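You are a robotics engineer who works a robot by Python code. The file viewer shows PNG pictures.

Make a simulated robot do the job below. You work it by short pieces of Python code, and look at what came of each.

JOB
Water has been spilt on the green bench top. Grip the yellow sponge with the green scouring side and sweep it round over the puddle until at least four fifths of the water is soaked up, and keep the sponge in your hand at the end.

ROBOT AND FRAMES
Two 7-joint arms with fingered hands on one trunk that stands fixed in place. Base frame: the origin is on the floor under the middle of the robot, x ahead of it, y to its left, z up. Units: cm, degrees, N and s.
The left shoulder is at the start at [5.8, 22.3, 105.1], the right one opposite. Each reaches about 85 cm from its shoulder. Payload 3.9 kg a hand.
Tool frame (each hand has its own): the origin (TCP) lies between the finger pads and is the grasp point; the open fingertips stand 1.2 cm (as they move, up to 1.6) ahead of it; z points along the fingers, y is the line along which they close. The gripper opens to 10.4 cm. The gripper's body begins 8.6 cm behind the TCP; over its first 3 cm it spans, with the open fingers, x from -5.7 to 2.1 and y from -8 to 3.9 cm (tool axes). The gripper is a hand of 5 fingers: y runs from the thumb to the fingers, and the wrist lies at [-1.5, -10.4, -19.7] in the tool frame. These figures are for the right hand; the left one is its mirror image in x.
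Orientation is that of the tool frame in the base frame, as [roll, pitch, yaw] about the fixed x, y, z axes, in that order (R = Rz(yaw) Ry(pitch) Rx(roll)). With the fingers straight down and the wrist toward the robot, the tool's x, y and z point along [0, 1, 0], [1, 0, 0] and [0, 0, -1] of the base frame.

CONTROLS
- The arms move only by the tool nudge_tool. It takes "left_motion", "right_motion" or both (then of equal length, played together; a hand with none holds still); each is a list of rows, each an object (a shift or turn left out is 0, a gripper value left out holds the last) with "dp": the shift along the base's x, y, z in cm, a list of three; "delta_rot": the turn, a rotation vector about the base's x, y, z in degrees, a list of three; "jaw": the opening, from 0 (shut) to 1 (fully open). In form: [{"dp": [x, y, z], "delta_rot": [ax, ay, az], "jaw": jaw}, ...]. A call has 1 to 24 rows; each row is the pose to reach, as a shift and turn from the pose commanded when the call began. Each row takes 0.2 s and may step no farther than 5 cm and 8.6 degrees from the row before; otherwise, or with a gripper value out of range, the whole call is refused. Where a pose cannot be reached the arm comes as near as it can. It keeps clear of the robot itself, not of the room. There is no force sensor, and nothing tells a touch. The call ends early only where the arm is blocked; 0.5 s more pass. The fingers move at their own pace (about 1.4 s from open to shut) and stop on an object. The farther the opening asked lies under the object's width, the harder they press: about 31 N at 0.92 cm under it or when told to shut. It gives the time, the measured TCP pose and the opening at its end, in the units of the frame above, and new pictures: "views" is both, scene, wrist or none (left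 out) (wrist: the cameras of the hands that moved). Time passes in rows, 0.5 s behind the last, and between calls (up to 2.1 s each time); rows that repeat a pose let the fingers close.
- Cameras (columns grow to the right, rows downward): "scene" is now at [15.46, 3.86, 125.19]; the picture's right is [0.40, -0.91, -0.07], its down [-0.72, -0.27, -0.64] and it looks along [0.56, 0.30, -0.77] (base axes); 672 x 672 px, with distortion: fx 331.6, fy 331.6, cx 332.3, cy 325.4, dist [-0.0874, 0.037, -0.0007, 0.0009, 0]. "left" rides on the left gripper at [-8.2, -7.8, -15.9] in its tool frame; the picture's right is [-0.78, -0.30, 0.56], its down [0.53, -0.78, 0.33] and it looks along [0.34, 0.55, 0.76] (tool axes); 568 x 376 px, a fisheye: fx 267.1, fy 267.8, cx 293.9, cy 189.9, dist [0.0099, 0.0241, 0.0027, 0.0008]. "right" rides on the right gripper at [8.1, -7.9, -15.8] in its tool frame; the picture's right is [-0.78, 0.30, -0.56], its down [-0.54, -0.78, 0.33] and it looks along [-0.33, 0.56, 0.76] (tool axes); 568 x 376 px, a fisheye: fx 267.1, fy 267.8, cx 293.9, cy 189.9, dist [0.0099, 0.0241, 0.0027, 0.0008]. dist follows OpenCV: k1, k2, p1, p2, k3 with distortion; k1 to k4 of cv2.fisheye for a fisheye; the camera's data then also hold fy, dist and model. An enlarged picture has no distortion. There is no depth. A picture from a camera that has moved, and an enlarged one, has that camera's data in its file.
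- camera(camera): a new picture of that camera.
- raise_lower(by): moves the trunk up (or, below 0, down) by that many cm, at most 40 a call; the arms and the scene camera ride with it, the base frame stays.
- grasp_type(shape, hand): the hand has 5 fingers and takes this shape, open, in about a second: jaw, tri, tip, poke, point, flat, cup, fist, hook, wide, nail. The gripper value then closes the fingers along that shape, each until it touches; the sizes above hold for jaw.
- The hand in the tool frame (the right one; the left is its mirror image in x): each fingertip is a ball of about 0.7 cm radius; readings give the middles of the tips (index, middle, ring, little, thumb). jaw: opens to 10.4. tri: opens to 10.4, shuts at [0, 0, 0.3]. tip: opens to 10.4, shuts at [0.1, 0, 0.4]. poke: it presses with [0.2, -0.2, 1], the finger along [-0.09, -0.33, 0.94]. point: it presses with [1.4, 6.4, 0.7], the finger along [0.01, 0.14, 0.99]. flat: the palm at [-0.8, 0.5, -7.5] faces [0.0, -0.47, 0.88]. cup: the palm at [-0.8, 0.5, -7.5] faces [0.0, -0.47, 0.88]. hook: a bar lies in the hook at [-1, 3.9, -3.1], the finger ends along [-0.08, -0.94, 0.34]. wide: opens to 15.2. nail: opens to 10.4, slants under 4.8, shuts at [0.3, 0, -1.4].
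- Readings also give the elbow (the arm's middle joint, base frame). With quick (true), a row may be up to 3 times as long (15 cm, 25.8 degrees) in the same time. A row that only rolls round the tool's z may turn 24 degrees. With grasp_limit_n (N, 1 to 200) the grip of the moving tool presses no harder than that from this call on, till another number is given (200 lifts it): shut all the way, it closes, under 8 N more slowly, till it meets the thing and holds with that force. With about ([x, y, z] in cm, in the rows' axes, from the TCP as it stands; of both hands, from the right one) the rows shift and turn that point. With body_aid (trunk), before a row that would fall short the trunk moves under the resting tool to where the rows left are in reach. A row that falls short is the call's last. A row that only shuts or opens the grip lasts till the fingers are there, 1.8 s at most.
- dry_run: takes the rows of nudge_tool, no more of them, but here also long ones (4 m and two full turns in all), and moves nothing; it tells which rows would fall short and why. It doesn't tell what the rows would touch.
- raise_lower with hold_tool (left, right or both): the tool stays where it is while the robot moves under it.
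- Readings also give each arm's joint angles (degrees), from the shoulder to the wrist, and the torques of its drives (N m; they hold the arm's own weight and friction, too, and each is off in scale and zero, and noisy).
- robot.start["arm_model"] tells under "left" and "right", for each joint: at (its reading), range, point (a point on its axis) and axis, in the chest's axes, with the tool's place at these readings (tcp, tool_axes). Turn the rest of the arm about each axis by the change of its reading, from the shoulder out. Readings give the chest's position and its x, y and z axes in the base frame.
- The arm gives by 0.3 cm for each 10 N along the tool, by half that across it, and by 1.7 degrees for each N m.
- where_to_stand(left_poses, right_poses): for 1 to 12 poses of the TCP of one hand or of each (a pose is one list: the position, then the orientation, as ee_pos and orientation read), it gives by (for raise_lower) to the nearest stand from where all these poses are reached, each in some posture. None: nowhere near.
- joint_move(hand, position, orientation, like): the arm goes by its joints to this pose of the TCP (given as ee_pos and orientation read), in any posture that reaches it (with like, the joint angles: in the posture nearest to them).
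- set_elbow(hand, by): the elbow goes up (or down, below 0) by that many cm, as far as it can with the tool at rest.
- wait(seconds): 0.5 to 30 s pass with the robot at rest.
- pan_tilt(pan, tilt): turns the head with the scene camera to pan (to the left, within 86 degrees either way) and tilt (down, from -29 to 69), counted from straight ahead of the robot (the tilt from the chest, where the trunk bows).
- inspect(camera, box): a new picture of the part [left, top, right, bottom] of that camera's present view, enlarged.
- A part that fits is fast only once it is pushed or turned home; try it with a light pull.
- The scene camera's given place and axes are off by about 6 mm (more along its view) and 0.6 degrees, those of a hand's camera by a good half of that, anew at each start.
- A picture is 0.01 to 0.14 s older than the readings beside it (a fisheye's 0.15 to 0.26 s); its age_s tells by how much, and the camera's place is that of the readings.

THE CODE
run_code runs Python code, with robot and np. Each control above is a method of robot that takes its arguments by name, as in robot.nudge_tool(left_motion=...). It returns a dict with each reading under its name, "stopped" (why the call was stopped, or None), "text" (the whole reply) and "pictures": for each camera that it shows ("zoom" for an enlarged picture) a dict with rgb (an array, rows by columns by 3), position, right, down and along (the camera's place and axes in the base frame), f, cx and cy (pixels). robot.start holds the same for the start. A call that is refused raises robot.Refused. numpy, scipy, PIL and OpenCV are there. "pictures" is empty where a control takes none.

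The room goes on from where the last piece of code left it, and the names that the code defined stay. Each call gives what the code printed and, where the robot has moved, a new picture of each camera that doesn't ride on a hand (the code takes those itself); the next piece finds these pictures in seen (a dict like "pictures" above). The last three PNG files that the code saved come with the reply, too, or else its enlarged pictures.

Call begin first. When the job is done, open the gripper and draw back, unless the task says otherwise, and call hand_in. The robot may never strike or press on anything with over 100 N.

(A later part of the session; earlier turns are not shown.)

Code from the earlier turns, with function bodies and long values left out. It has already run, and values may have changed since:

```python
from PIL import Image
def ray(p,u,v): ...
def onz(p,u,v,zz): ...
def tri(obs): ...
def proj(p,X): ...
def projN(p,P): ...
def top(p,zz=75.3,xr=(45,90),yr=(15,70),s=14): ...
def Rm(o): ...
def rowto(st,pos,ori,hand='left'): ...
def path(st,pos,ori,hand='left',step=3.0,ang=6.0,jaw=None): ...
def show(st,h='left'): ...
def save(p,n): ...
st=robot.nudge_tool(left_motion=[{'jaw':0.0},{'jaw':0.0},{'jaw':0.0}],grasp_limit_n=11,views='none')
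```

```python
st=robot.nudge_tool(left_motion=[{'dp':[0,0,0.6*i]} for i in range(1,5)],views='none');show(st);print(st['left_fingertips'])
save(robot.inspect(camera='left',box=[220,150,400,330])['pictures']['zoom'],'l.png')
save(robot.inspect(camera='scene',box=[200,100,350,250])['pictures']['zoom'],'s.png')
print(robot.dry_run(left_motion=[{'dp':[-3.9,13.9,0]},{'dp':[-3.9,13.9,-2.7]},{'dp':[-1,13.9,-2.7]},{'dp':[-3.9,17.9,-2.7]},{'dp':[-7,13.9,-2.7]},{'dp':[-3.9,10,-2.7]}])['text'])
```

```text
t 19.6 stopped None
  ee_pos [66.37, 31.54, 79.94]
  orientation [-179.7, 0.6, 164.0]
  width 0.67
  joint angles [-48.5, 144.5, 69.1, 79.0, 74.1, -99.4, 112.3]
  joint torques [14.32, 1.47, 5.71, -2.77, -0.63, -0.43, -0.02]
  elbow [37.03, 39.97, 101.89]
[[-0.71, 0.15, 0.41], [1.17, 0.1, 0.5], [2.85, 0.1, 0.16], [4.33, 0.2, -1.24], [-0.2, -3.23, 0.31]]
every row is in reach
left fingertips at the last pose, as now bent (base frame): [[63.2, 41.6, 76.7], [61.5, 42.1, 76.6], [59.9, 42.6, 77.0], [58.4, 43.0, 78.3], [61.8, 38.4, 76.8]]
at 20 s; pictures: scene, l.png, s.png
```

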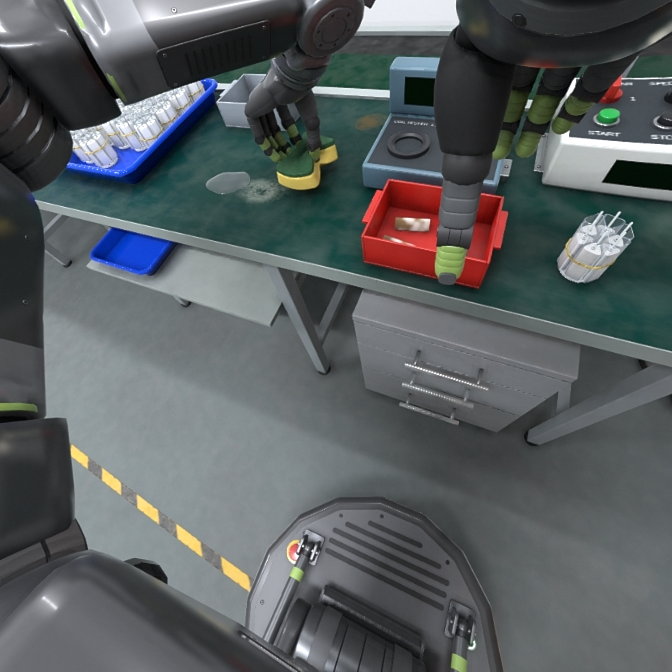

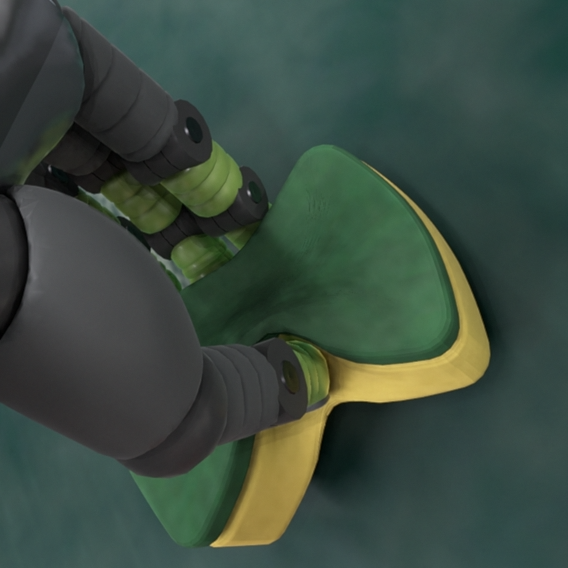

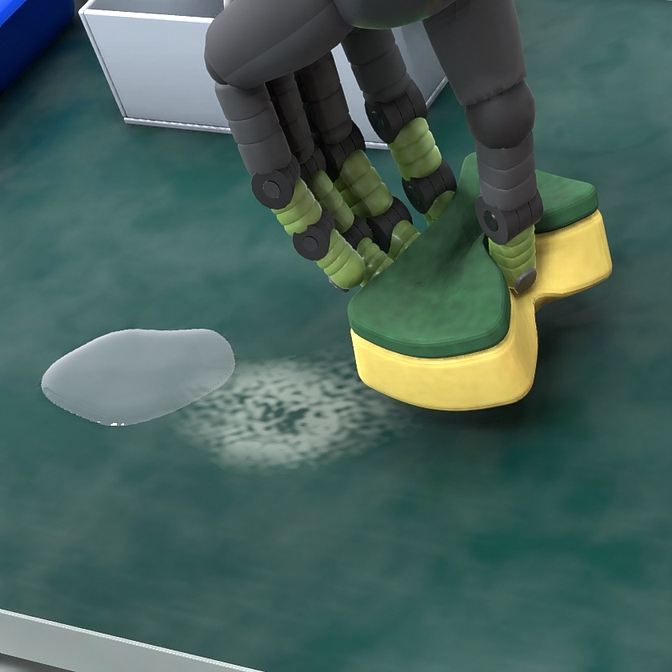

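```python
st=robot.nudge_tool(left_motion=[{'dp':[0,0,-0.6*i]} for i in range(1,5)],views='none');show(st)
st=robot.nudge_tool(left_motion=[{'jaw':j} for j in (0.2,0.3,0.42,0.42,0.42)],views='none');show(st);print(st['left_fingertips'])
st=robot.wait(seconds=2);show(st);print(st['left_fingertips'])
save(robot.inspect(camera='left',box=[220,150,400,330])['pictures']['zoom'],'l.png')
save(robot.inspect(camera='scene',box=[235,110,345,220])['pictures']['zoom'],'s.png')
save(robot.inspect(camera='right',box=[85,0,205,120])['pictures']['zoom'],'r.png')
```

```text
t 20.9 stopped None
  ee_pos [66.42, 31.63, 77.7]
  orientation [-179.6, 0.6, 163.9]
  width 0.49
  joint angles [-50.4, 144.3, 68.1, 79.6, 73.4, -97.5, 114.0]
  joint torques [12.37, 1.18, 4.84, -1.04, 0.04, -0.14, -0.06]
  elbow [37.26, 39.75, 101.04]
t 23.2 stopped None
  ee_pos [66.45, 31.58, 77.44]
  orientation [-179.7, 0.4, 163.9]
  width 4.21
  joint angles [-50.4, 144.4, 68.0, 79.8, 73.3, -97.5, 114.2]
  joint torques [13.82, 1.48, 5.53, -2.38, -0.65, -0.28, -0.01]
  elbow [37.26, 39.75, 101.04]
[[-0.64, 3.11, 0.35], [1.07, 3.12, 0.38], [2.75, 2.88, 0.14], [4.23, 2.78, -1.33], [-0.12, -2.35, 0.32]]
t 25.3 stopped None
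  ee_pos [66.46, 31.59, 77.43]
  orientation [-179.7, 0.4, 163.9]
  width 4.54
  joint angles [-50.4, 144.4, 68.0, 79.8, 73.3, -97.4, 114.2]
  joint torques [13.67, 1.28, 5.6, -1.88, -0.53, -0.33, 0.01]
  elbow [37.26, 39.75, 101.04]
[[-0.58, 3.18, 0.42], [1.11, 3.09, 0.37], [2.81, 2.82, 0.1], [4.23, 2.78, -1.33], [-0.1, -2.92, 0.29]]
at 25 s; pictures: scene, l.png, s.png, r.png
```

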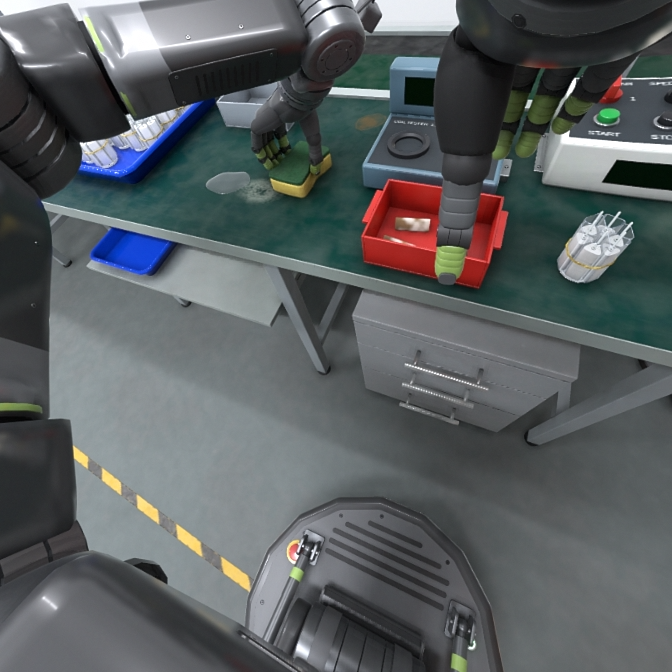

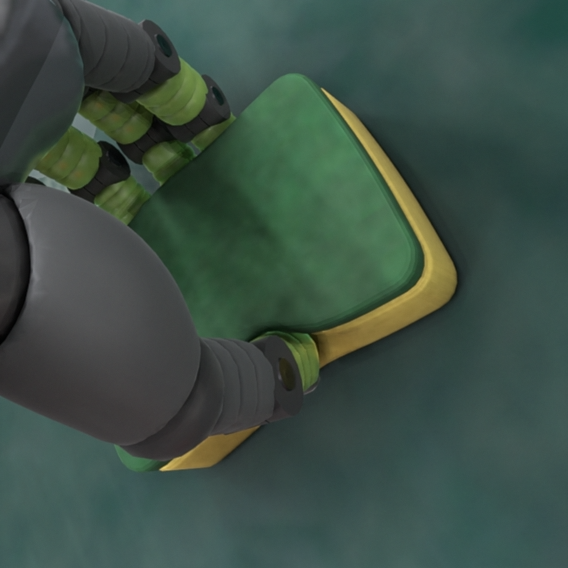

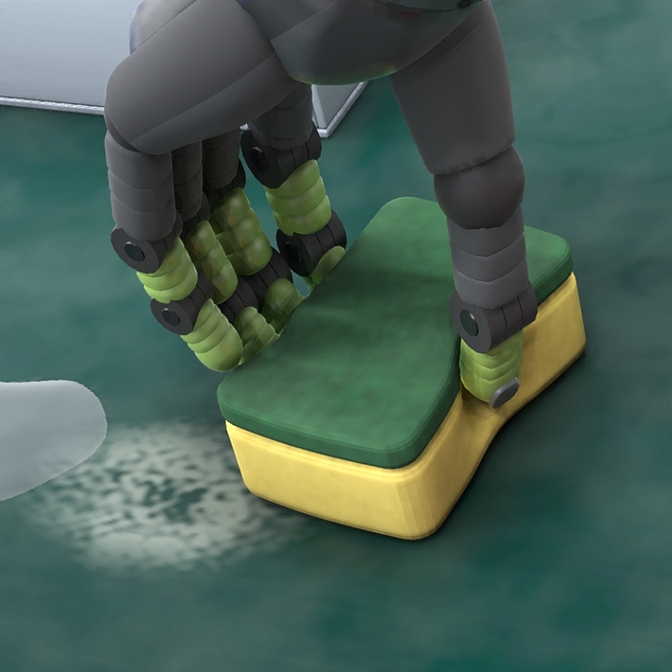

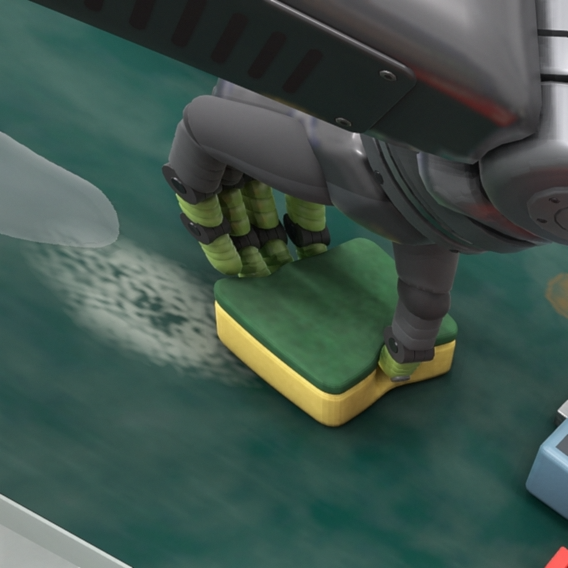

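```python
st=robot.nudge_tool(left_motion=[{'dp':[0,0,0.5*i]} for i in range(1,5)],views='none');show(st);print(st['left_fingertips'])
save(robot.inspect(camera='scene',box=[200,100,350,250])['pictures']['zoom'],'s0.png')
if 3.5<st['left_width']<5.2:
    st=robot.nudge_tool(left_motion=[{'dp':[-4.0*i/9,13.2*i/9,0]} for i in range(1,10)],views='none');show(st)
save(robot.inspect(camera='left',box=[220,150,400,330])['pictures']['zoom'],'l.png')
save(robot.inspect(camera='scene',box=[160,100,310,250])['pictures']['zoom'],'s.png')
```

```text
t 26.6 stopped None
  ee_pos [66.5, 31.5, 79.24]
  orientation [-179.7, 0.4, 163.9]
  width 4.39
  joint angles [-50.6, 144.4, 70.4, 78.8, 72.8, -99.5, 112.4]
  joint torques [14.22, 1.63, 5.65, -2.58, -0.79, -0.38, -0.01]
  elbow [37.1, 39.84, 101.46]
[[-0.58, 3.18, 0.42], [1.11, 3.09, 0.37], [2.81, 2.82, 0.1], [4.23, 2.78, -1.33], [-0.1, -3.0, 0.31]]
t 29.0 stopped None
  ee_pos [62.43, 44.76, 79.33]
  orientation [-179.9, 0.3, 164.3]
  width 4.42
  joint angles [-47.0, 125.8, 68.2, 85.6, 66.9, -95.8, 101.9]
  joint torques [12.44, 2.77, 5.83, -1.43, -0.98, -0.33, 0.07]
  elbow [30.14, 47.88, 99.99]
at 29 s; pictures: scene, s0.png, l.png, s.png
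```

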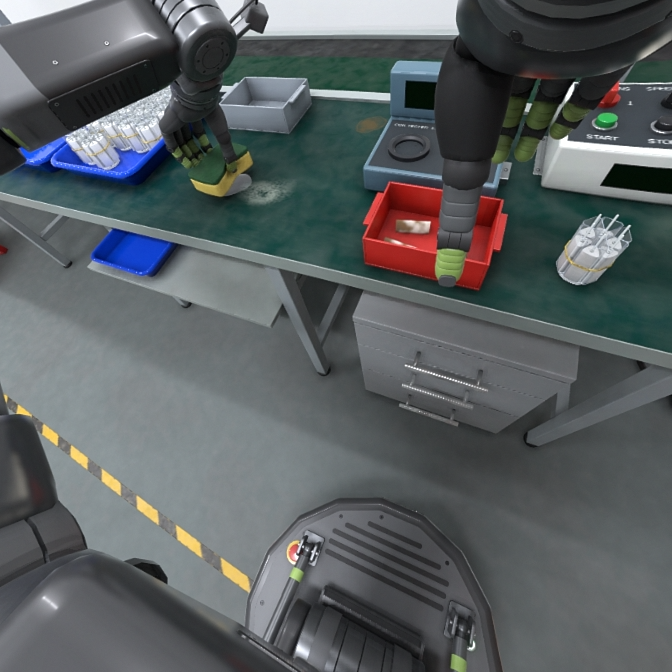

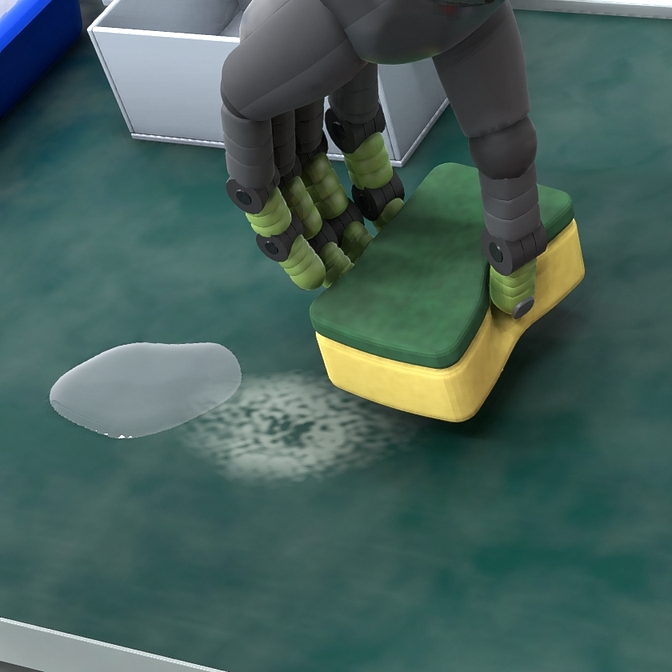

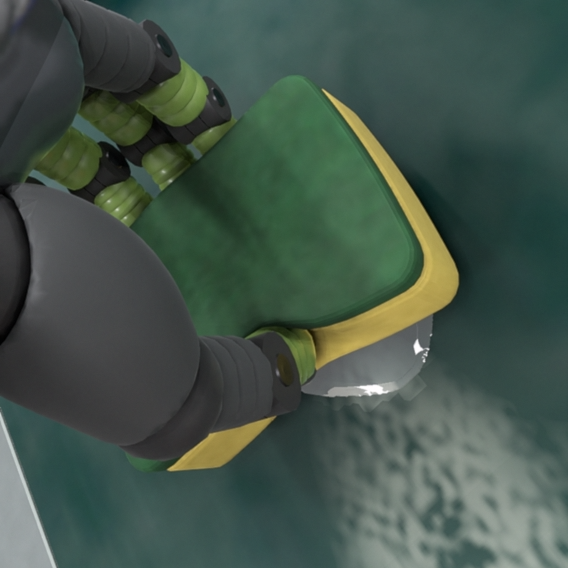

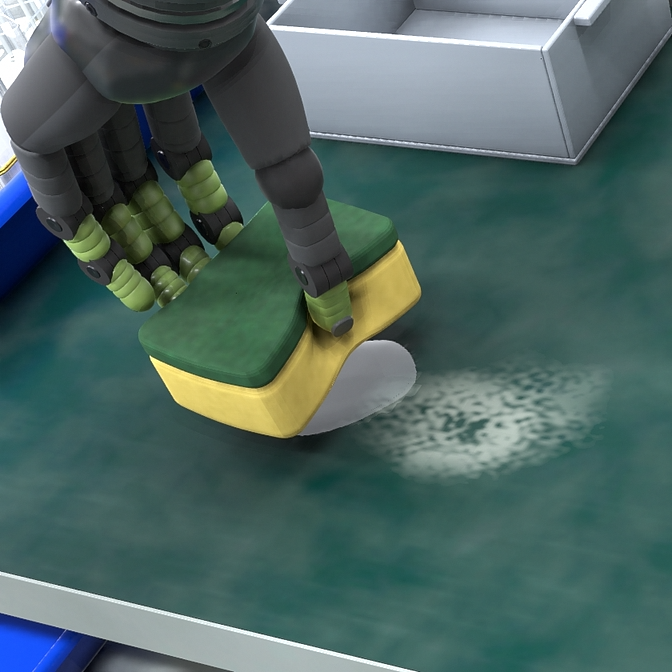

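```python
st=robot.nudge_tool(left_motion=[{'dp':[0,0,-2.15*i/5]} for i in range(1,6)],views='none');show(st)
save(robot.inspect(camera='scene',box=[170,120,290,240])['pictures']['zoom'],'s0.png')
off=np.zeros(2)
def sweep(pts):
    global off,st
    for k in range(0,len(pts),24):
        ch=pts[k:k+24]
        st=robot.nudge_tool(left_motion=[{'dp':[float(p[0]-off[0]),float(p[1]-off[1]),0]} for p in ch],views='none')
        off=np.array(ch[-1]);print(st['t'],st['stopped'],st['left_ee_pos'],st['left_orientation'],st['left_width'])
        if st['stopped']: return
a=np.arange(1,49)*2*np.pi/24;r=np.minimum(1,np.arange(1,49)/20)
sweep(np.c_[1.8*r*np.cos(a),2.4*r*np.sin(a)])
save(robot.inspect(camera='left',box=[220,150,400,330])['pictures']['zoom'],'l.png')
save(robot.inspect(camera='scene',box=[170,120,290,240])['pictures']['zoom'],'s.png')
```

```text
t 30.5 stopped None
  ee_pos [62.52, 44.84, 77.25]
  orientation [179.9, 0.3, 164.3]
  width 4.52
  joint angles [-48.8, 125.7, 67.1, 86.0, 66.2, -93.7, 103.6]
  joint torques [10.85, 3.35, 5.52, -1.44, -0.32, -0.15, -0.04]
  elbow [30.2, 47.85, 99.43]
35.9 None [64.12, 44.75, 77.28] [180.0, 0.3, 164.3] 4.08
41.2 None [64.09, 44.7, 77.28] [-180.0, 0.4, 164.5] 4.29
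at 41 s; pictures: scene, s0.png, l.png, s.png
```

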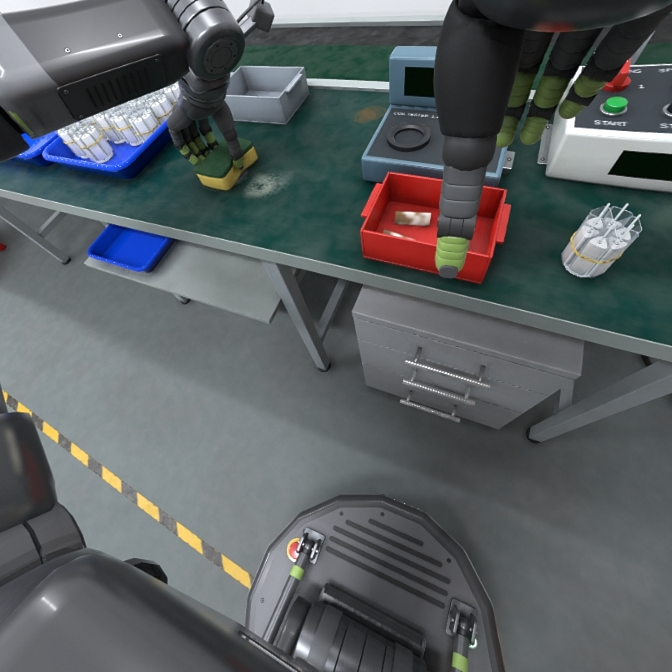

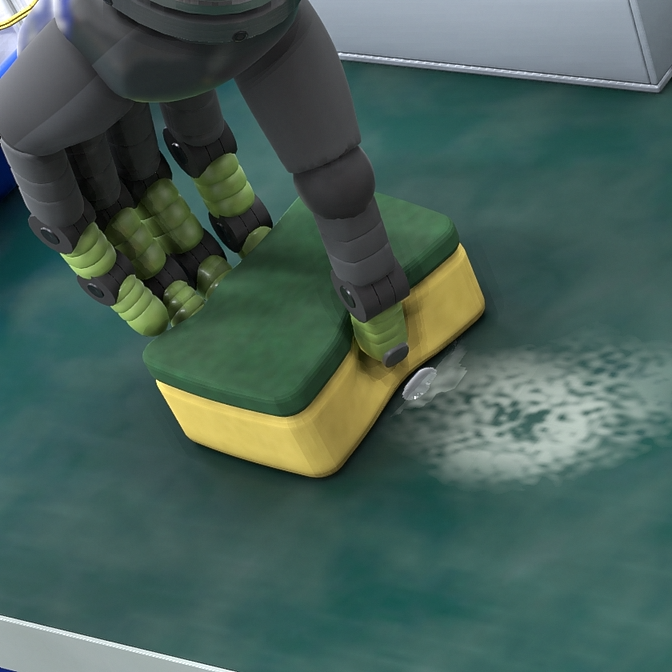

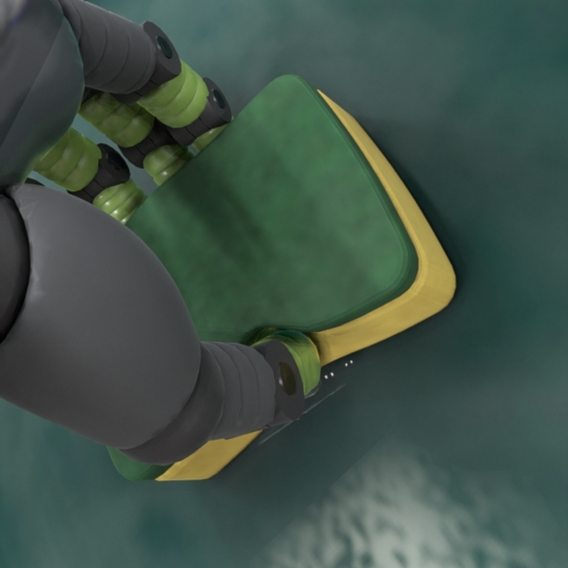

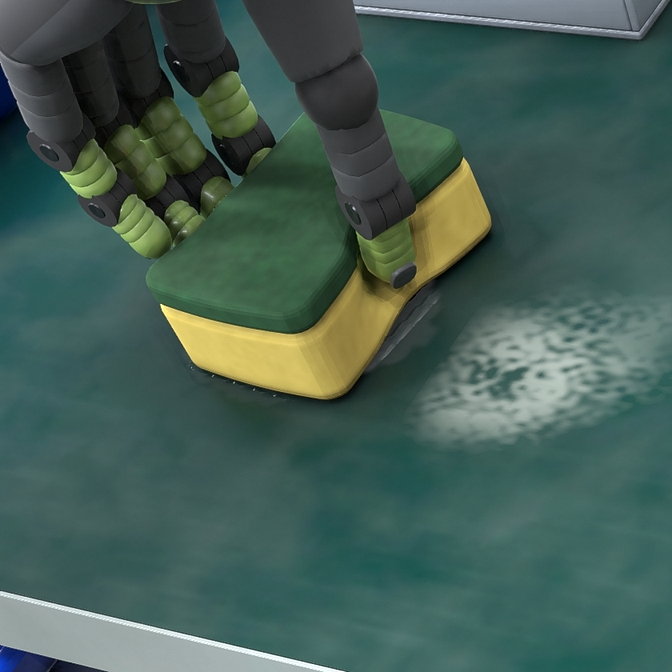

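```python
P0=np.array([62.45,44.8,77.2])
rows=[{'dp':[0,0,z_]} for z_ in (0.5,1.2,2.2,3.5,5)]+[{'dp':[0.4*i,-1.5*i,5+0.3*i]} for i in range(1,9)]
st=robot.nudge_tool(left_motion=rows,views='none');show(st)
A=robot.inspect(camera='scene',box=[175,125,295,245])['pictures']['zoom'];save(A,'s.png')
Image.fromarray(top(A,75.5,(50,75),(30,58),25)).save('top.png')
save(robot.camera(camera='left')['pictures']['left'],'l.png')
```

```text
t 44.4 stopped None
  ee_pos [67.42, 32.89, 84.57]
  orientation [180.0, 0.3, 164.4]
  width 4.38
  joint angles [-43.6, 146.5, 67.9, 72.6, 76.7, -100.9, 106.0]
  joint torques [13.94, 2.14, 5.28, -3.09, -0.85, -0.2, -0.05]
  elbow [36.97, 38.84, 103.96]
at 44 s; pictures: scene, s.png, top.png, l.png
```

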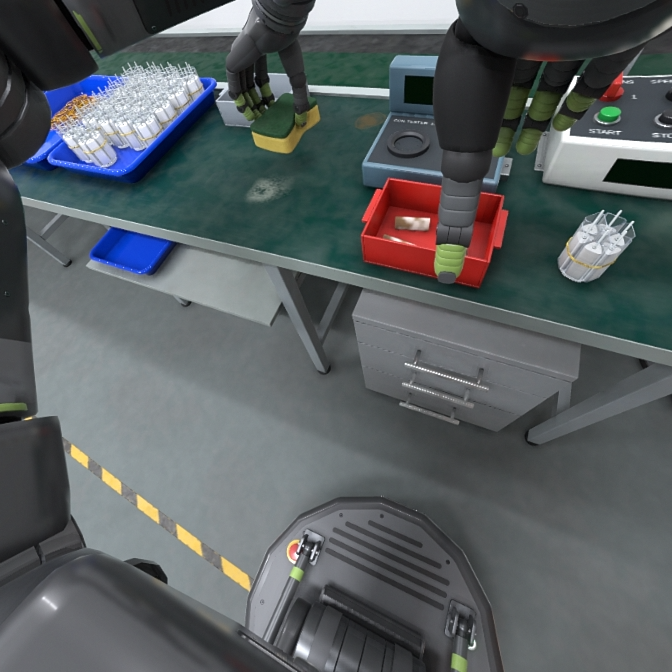

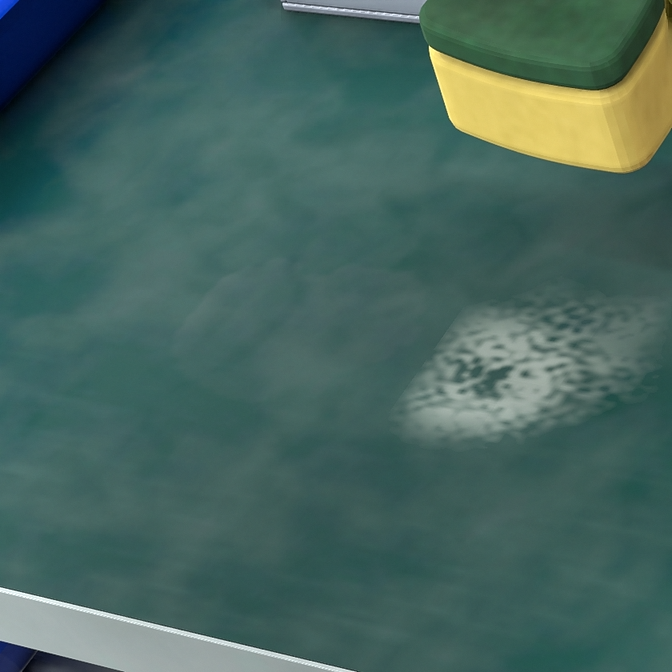

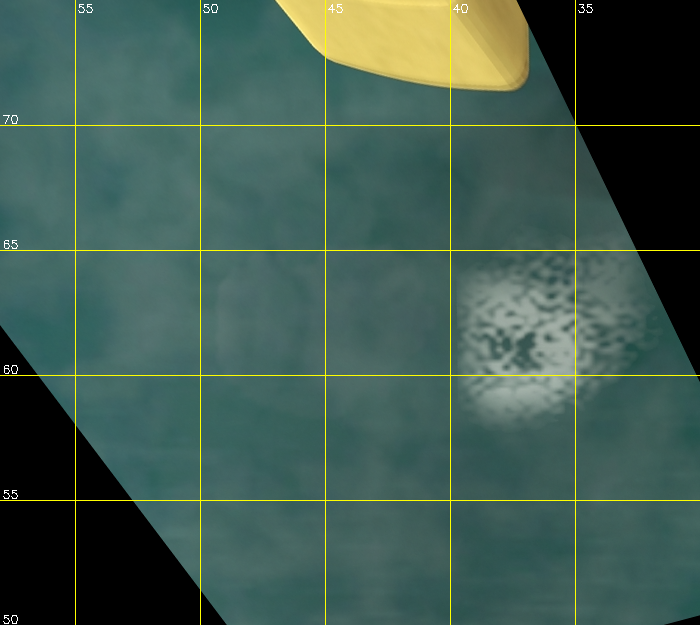

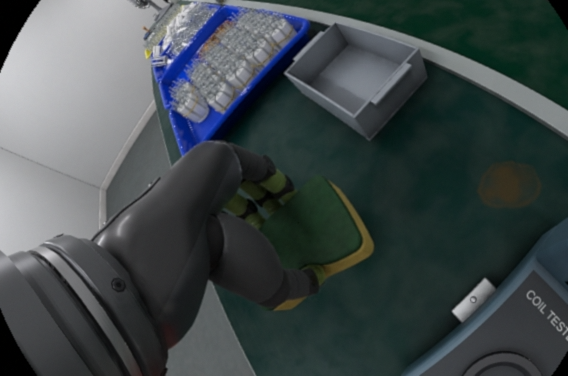

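```python
d=np.array([62.4,45.3,79.3])-np.array(st['left_ee_pos'])
st=robot.nudge_tool(left_motion=[{'dp':(d*i/10).tolist()} for i in range(1,11)],views='none');show(st)
dz=77.15-st['left_ee_pos'][2]
st=robot.nudge_tool(left_motion=[{'dp':[0,0,dz*i/5]} for i in range(1,6)],views='none');show(st)
off=np.zeros(2)
a=np.arange(1,73)*2*np.pi/24;r=np.minimum(1,np.arange(1,73)/12)*np.minimum(1,(72-np.arange(1,73))/14)
sweep(np.c_[2.4*r*np.cos(a),2.8*r*np.sin(a)])
save(robot.inspect(camera='scene',box=[170,120,290,240])['pictures']['zoom'],'s0.png')
rows=[{'dp':[0,0,z_]} for z_ in (0.5,1.2,2.2,3.5,5)]+[{'dp':[0.3*i,-1.4*i,5+0.3*i]} for i in range(1,9)]
st=robot.nudge_tool(left_motion=rows,views='none');show(st)
A=robot.inspect(camera='scene',box=[175,125,295,245])['pictures']['zoom'];save(A,'s.png')
save(robot.inspect(camera='right',box=[30,0,150,100])['pictures']['zoom'],'r.png')
```

```text
t 46.8 stopped None
  ee_pos [62.36, 45.21, 79.35]
  orientation [-180.0, 0.2, 164.2]
  width 4.38
  joint angles [-42.2, 126.1, 62.6, 85.8, 69.4, -93.8, 102.1]
  joint torques [11.82, 4.09, 5.82, -2.32, -0.83, -0.13, -0.03]
  elbow [29.96, 47.87, 100.64]
t 48.3 stopped None
  ee_pos [62.46, 45.31, 77.28]
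  orientation [-180.0, 0.2, 164.2]
  width 4.43
  joint angles [-44.1, 126.1, 61.6, 86.3, 68.7, -91.7, 103.9]
  joint torques [10.75, 3.0, 5.34, -2.02, -0.57, -0.06, -0.04]
  elbow [30.31, 47.78, 100.29]
53.7 None [64.88, 45.24, 77.23] [-179.9, 0.2, 164.2] 4.3
58.9 None [64.83, 45.27, 77.24] [-179.9, 0.2, 164.2] 4.44
64.1 None [62.47, 45.11, 77.24] [-180.0, 0.4, 164.4] 4.35
t 67.3 stopped None
  ee_pos [64.8, 34.03, 84.54]
  orientation [-179.9, 0.4, 164.4]
  width 4.37
  joint angles [-41.9, 141.7, 66.3, 80.5, 77.1, -101.3, 108.9]
  joint torques [13.05, 2.42, 5.77, -3.11, -0.68, -0.32, -0.05]
  elbow [35.04, 41.49, 104.68]
at 67 s; pictures: scene, s0.png, s.png, r.png
```

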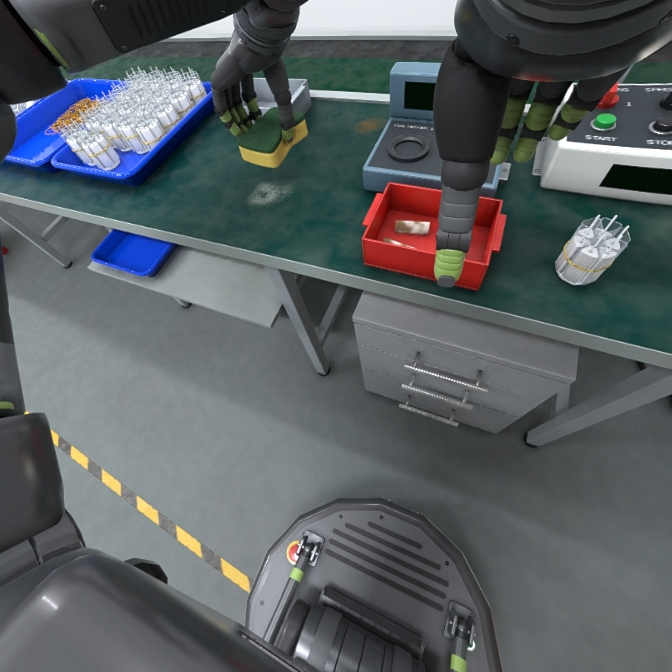

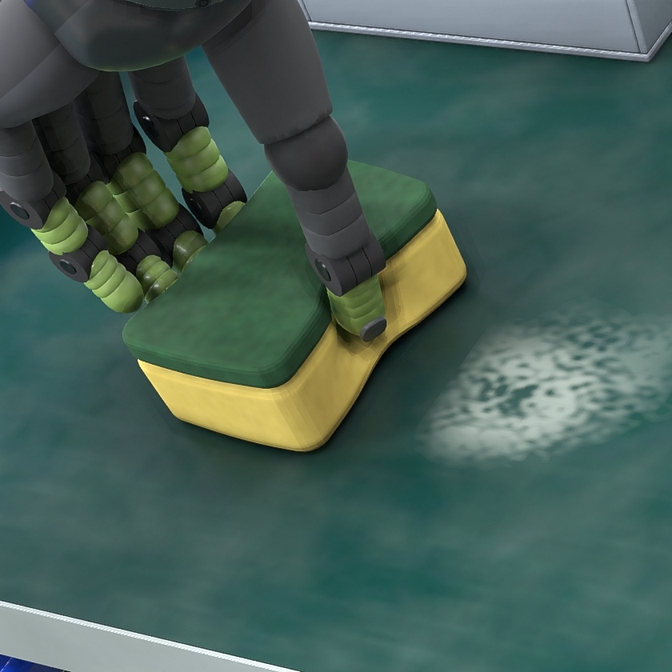

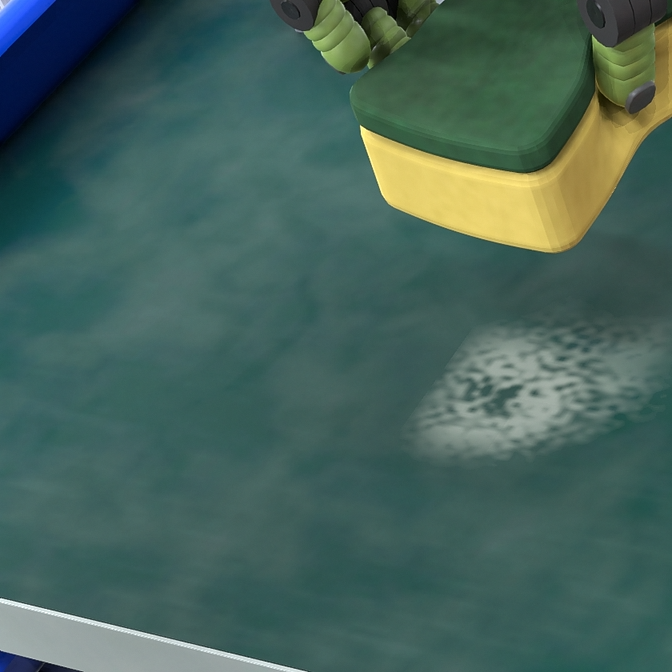

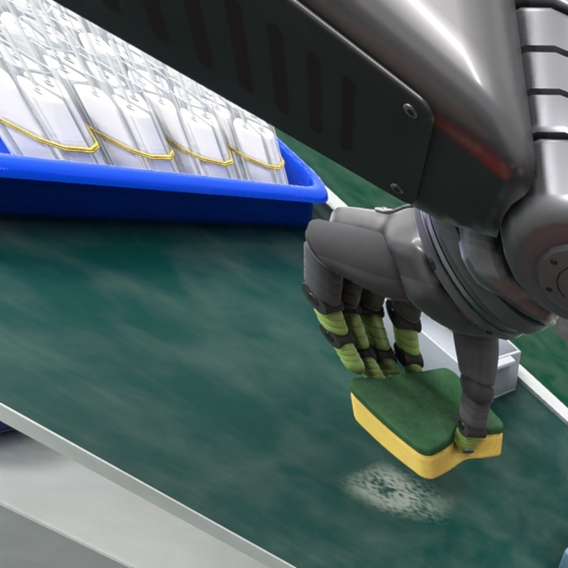

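```python
st=robot.wait(seconds=6);show(st)
save(robot.inspect(camera='scene',box=[160,80,360,280])['pictures']['zoom'],'s.png')
save(robot.inspect(camera='left',box=[220,150,400,330])['pictures']['zoom'],'l.png')
```

```text
t 73.3 stopped None
  ee_pos [64.8, 34.01, 84.55]
  orientation [179.9, 0.3, 164.3]
  width 4.37
  joint angles [-41.9, 141.8, 66.3, 80.5, 77.1, -101.2, 108.8]
  joint torques [13.4, 2.23, 5.61, -2.76, -0.81, -0.36, 0.03]
  elbow [34.71, 41.17, 104.8]
at 73 s; pictures: scene, s.png, l.png
```

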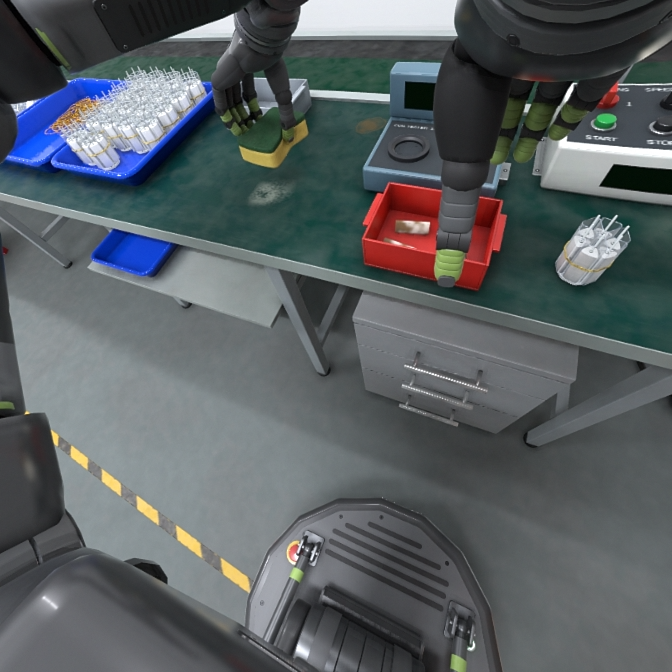

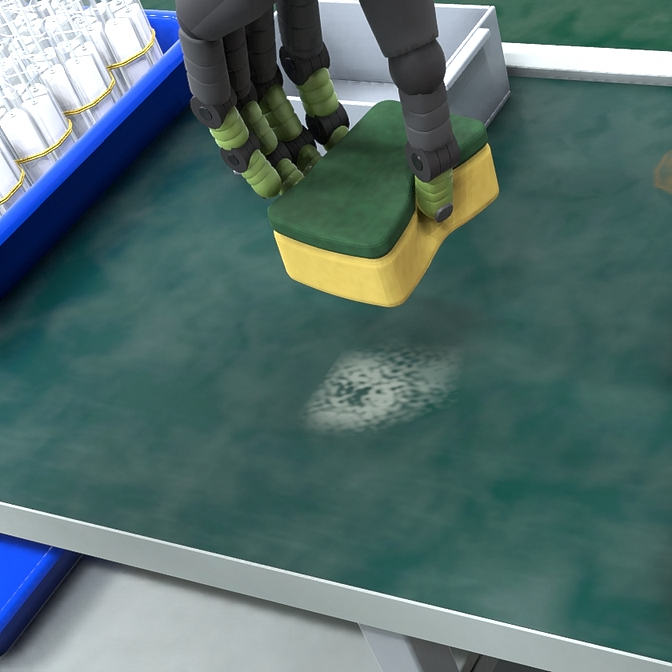

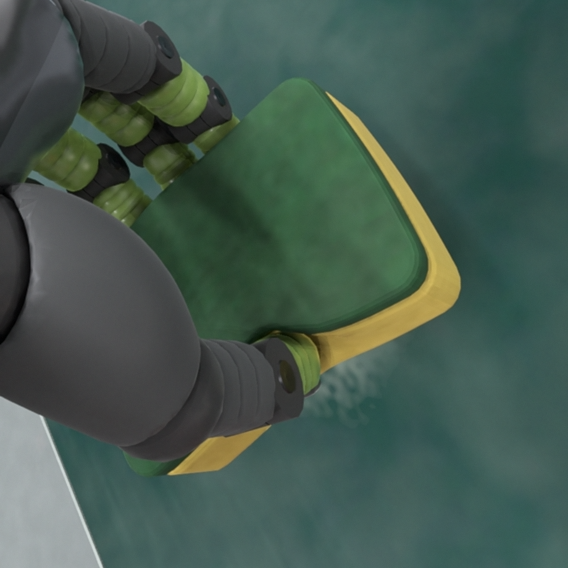

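Request:
hand_in()

```text
Handed in.
```

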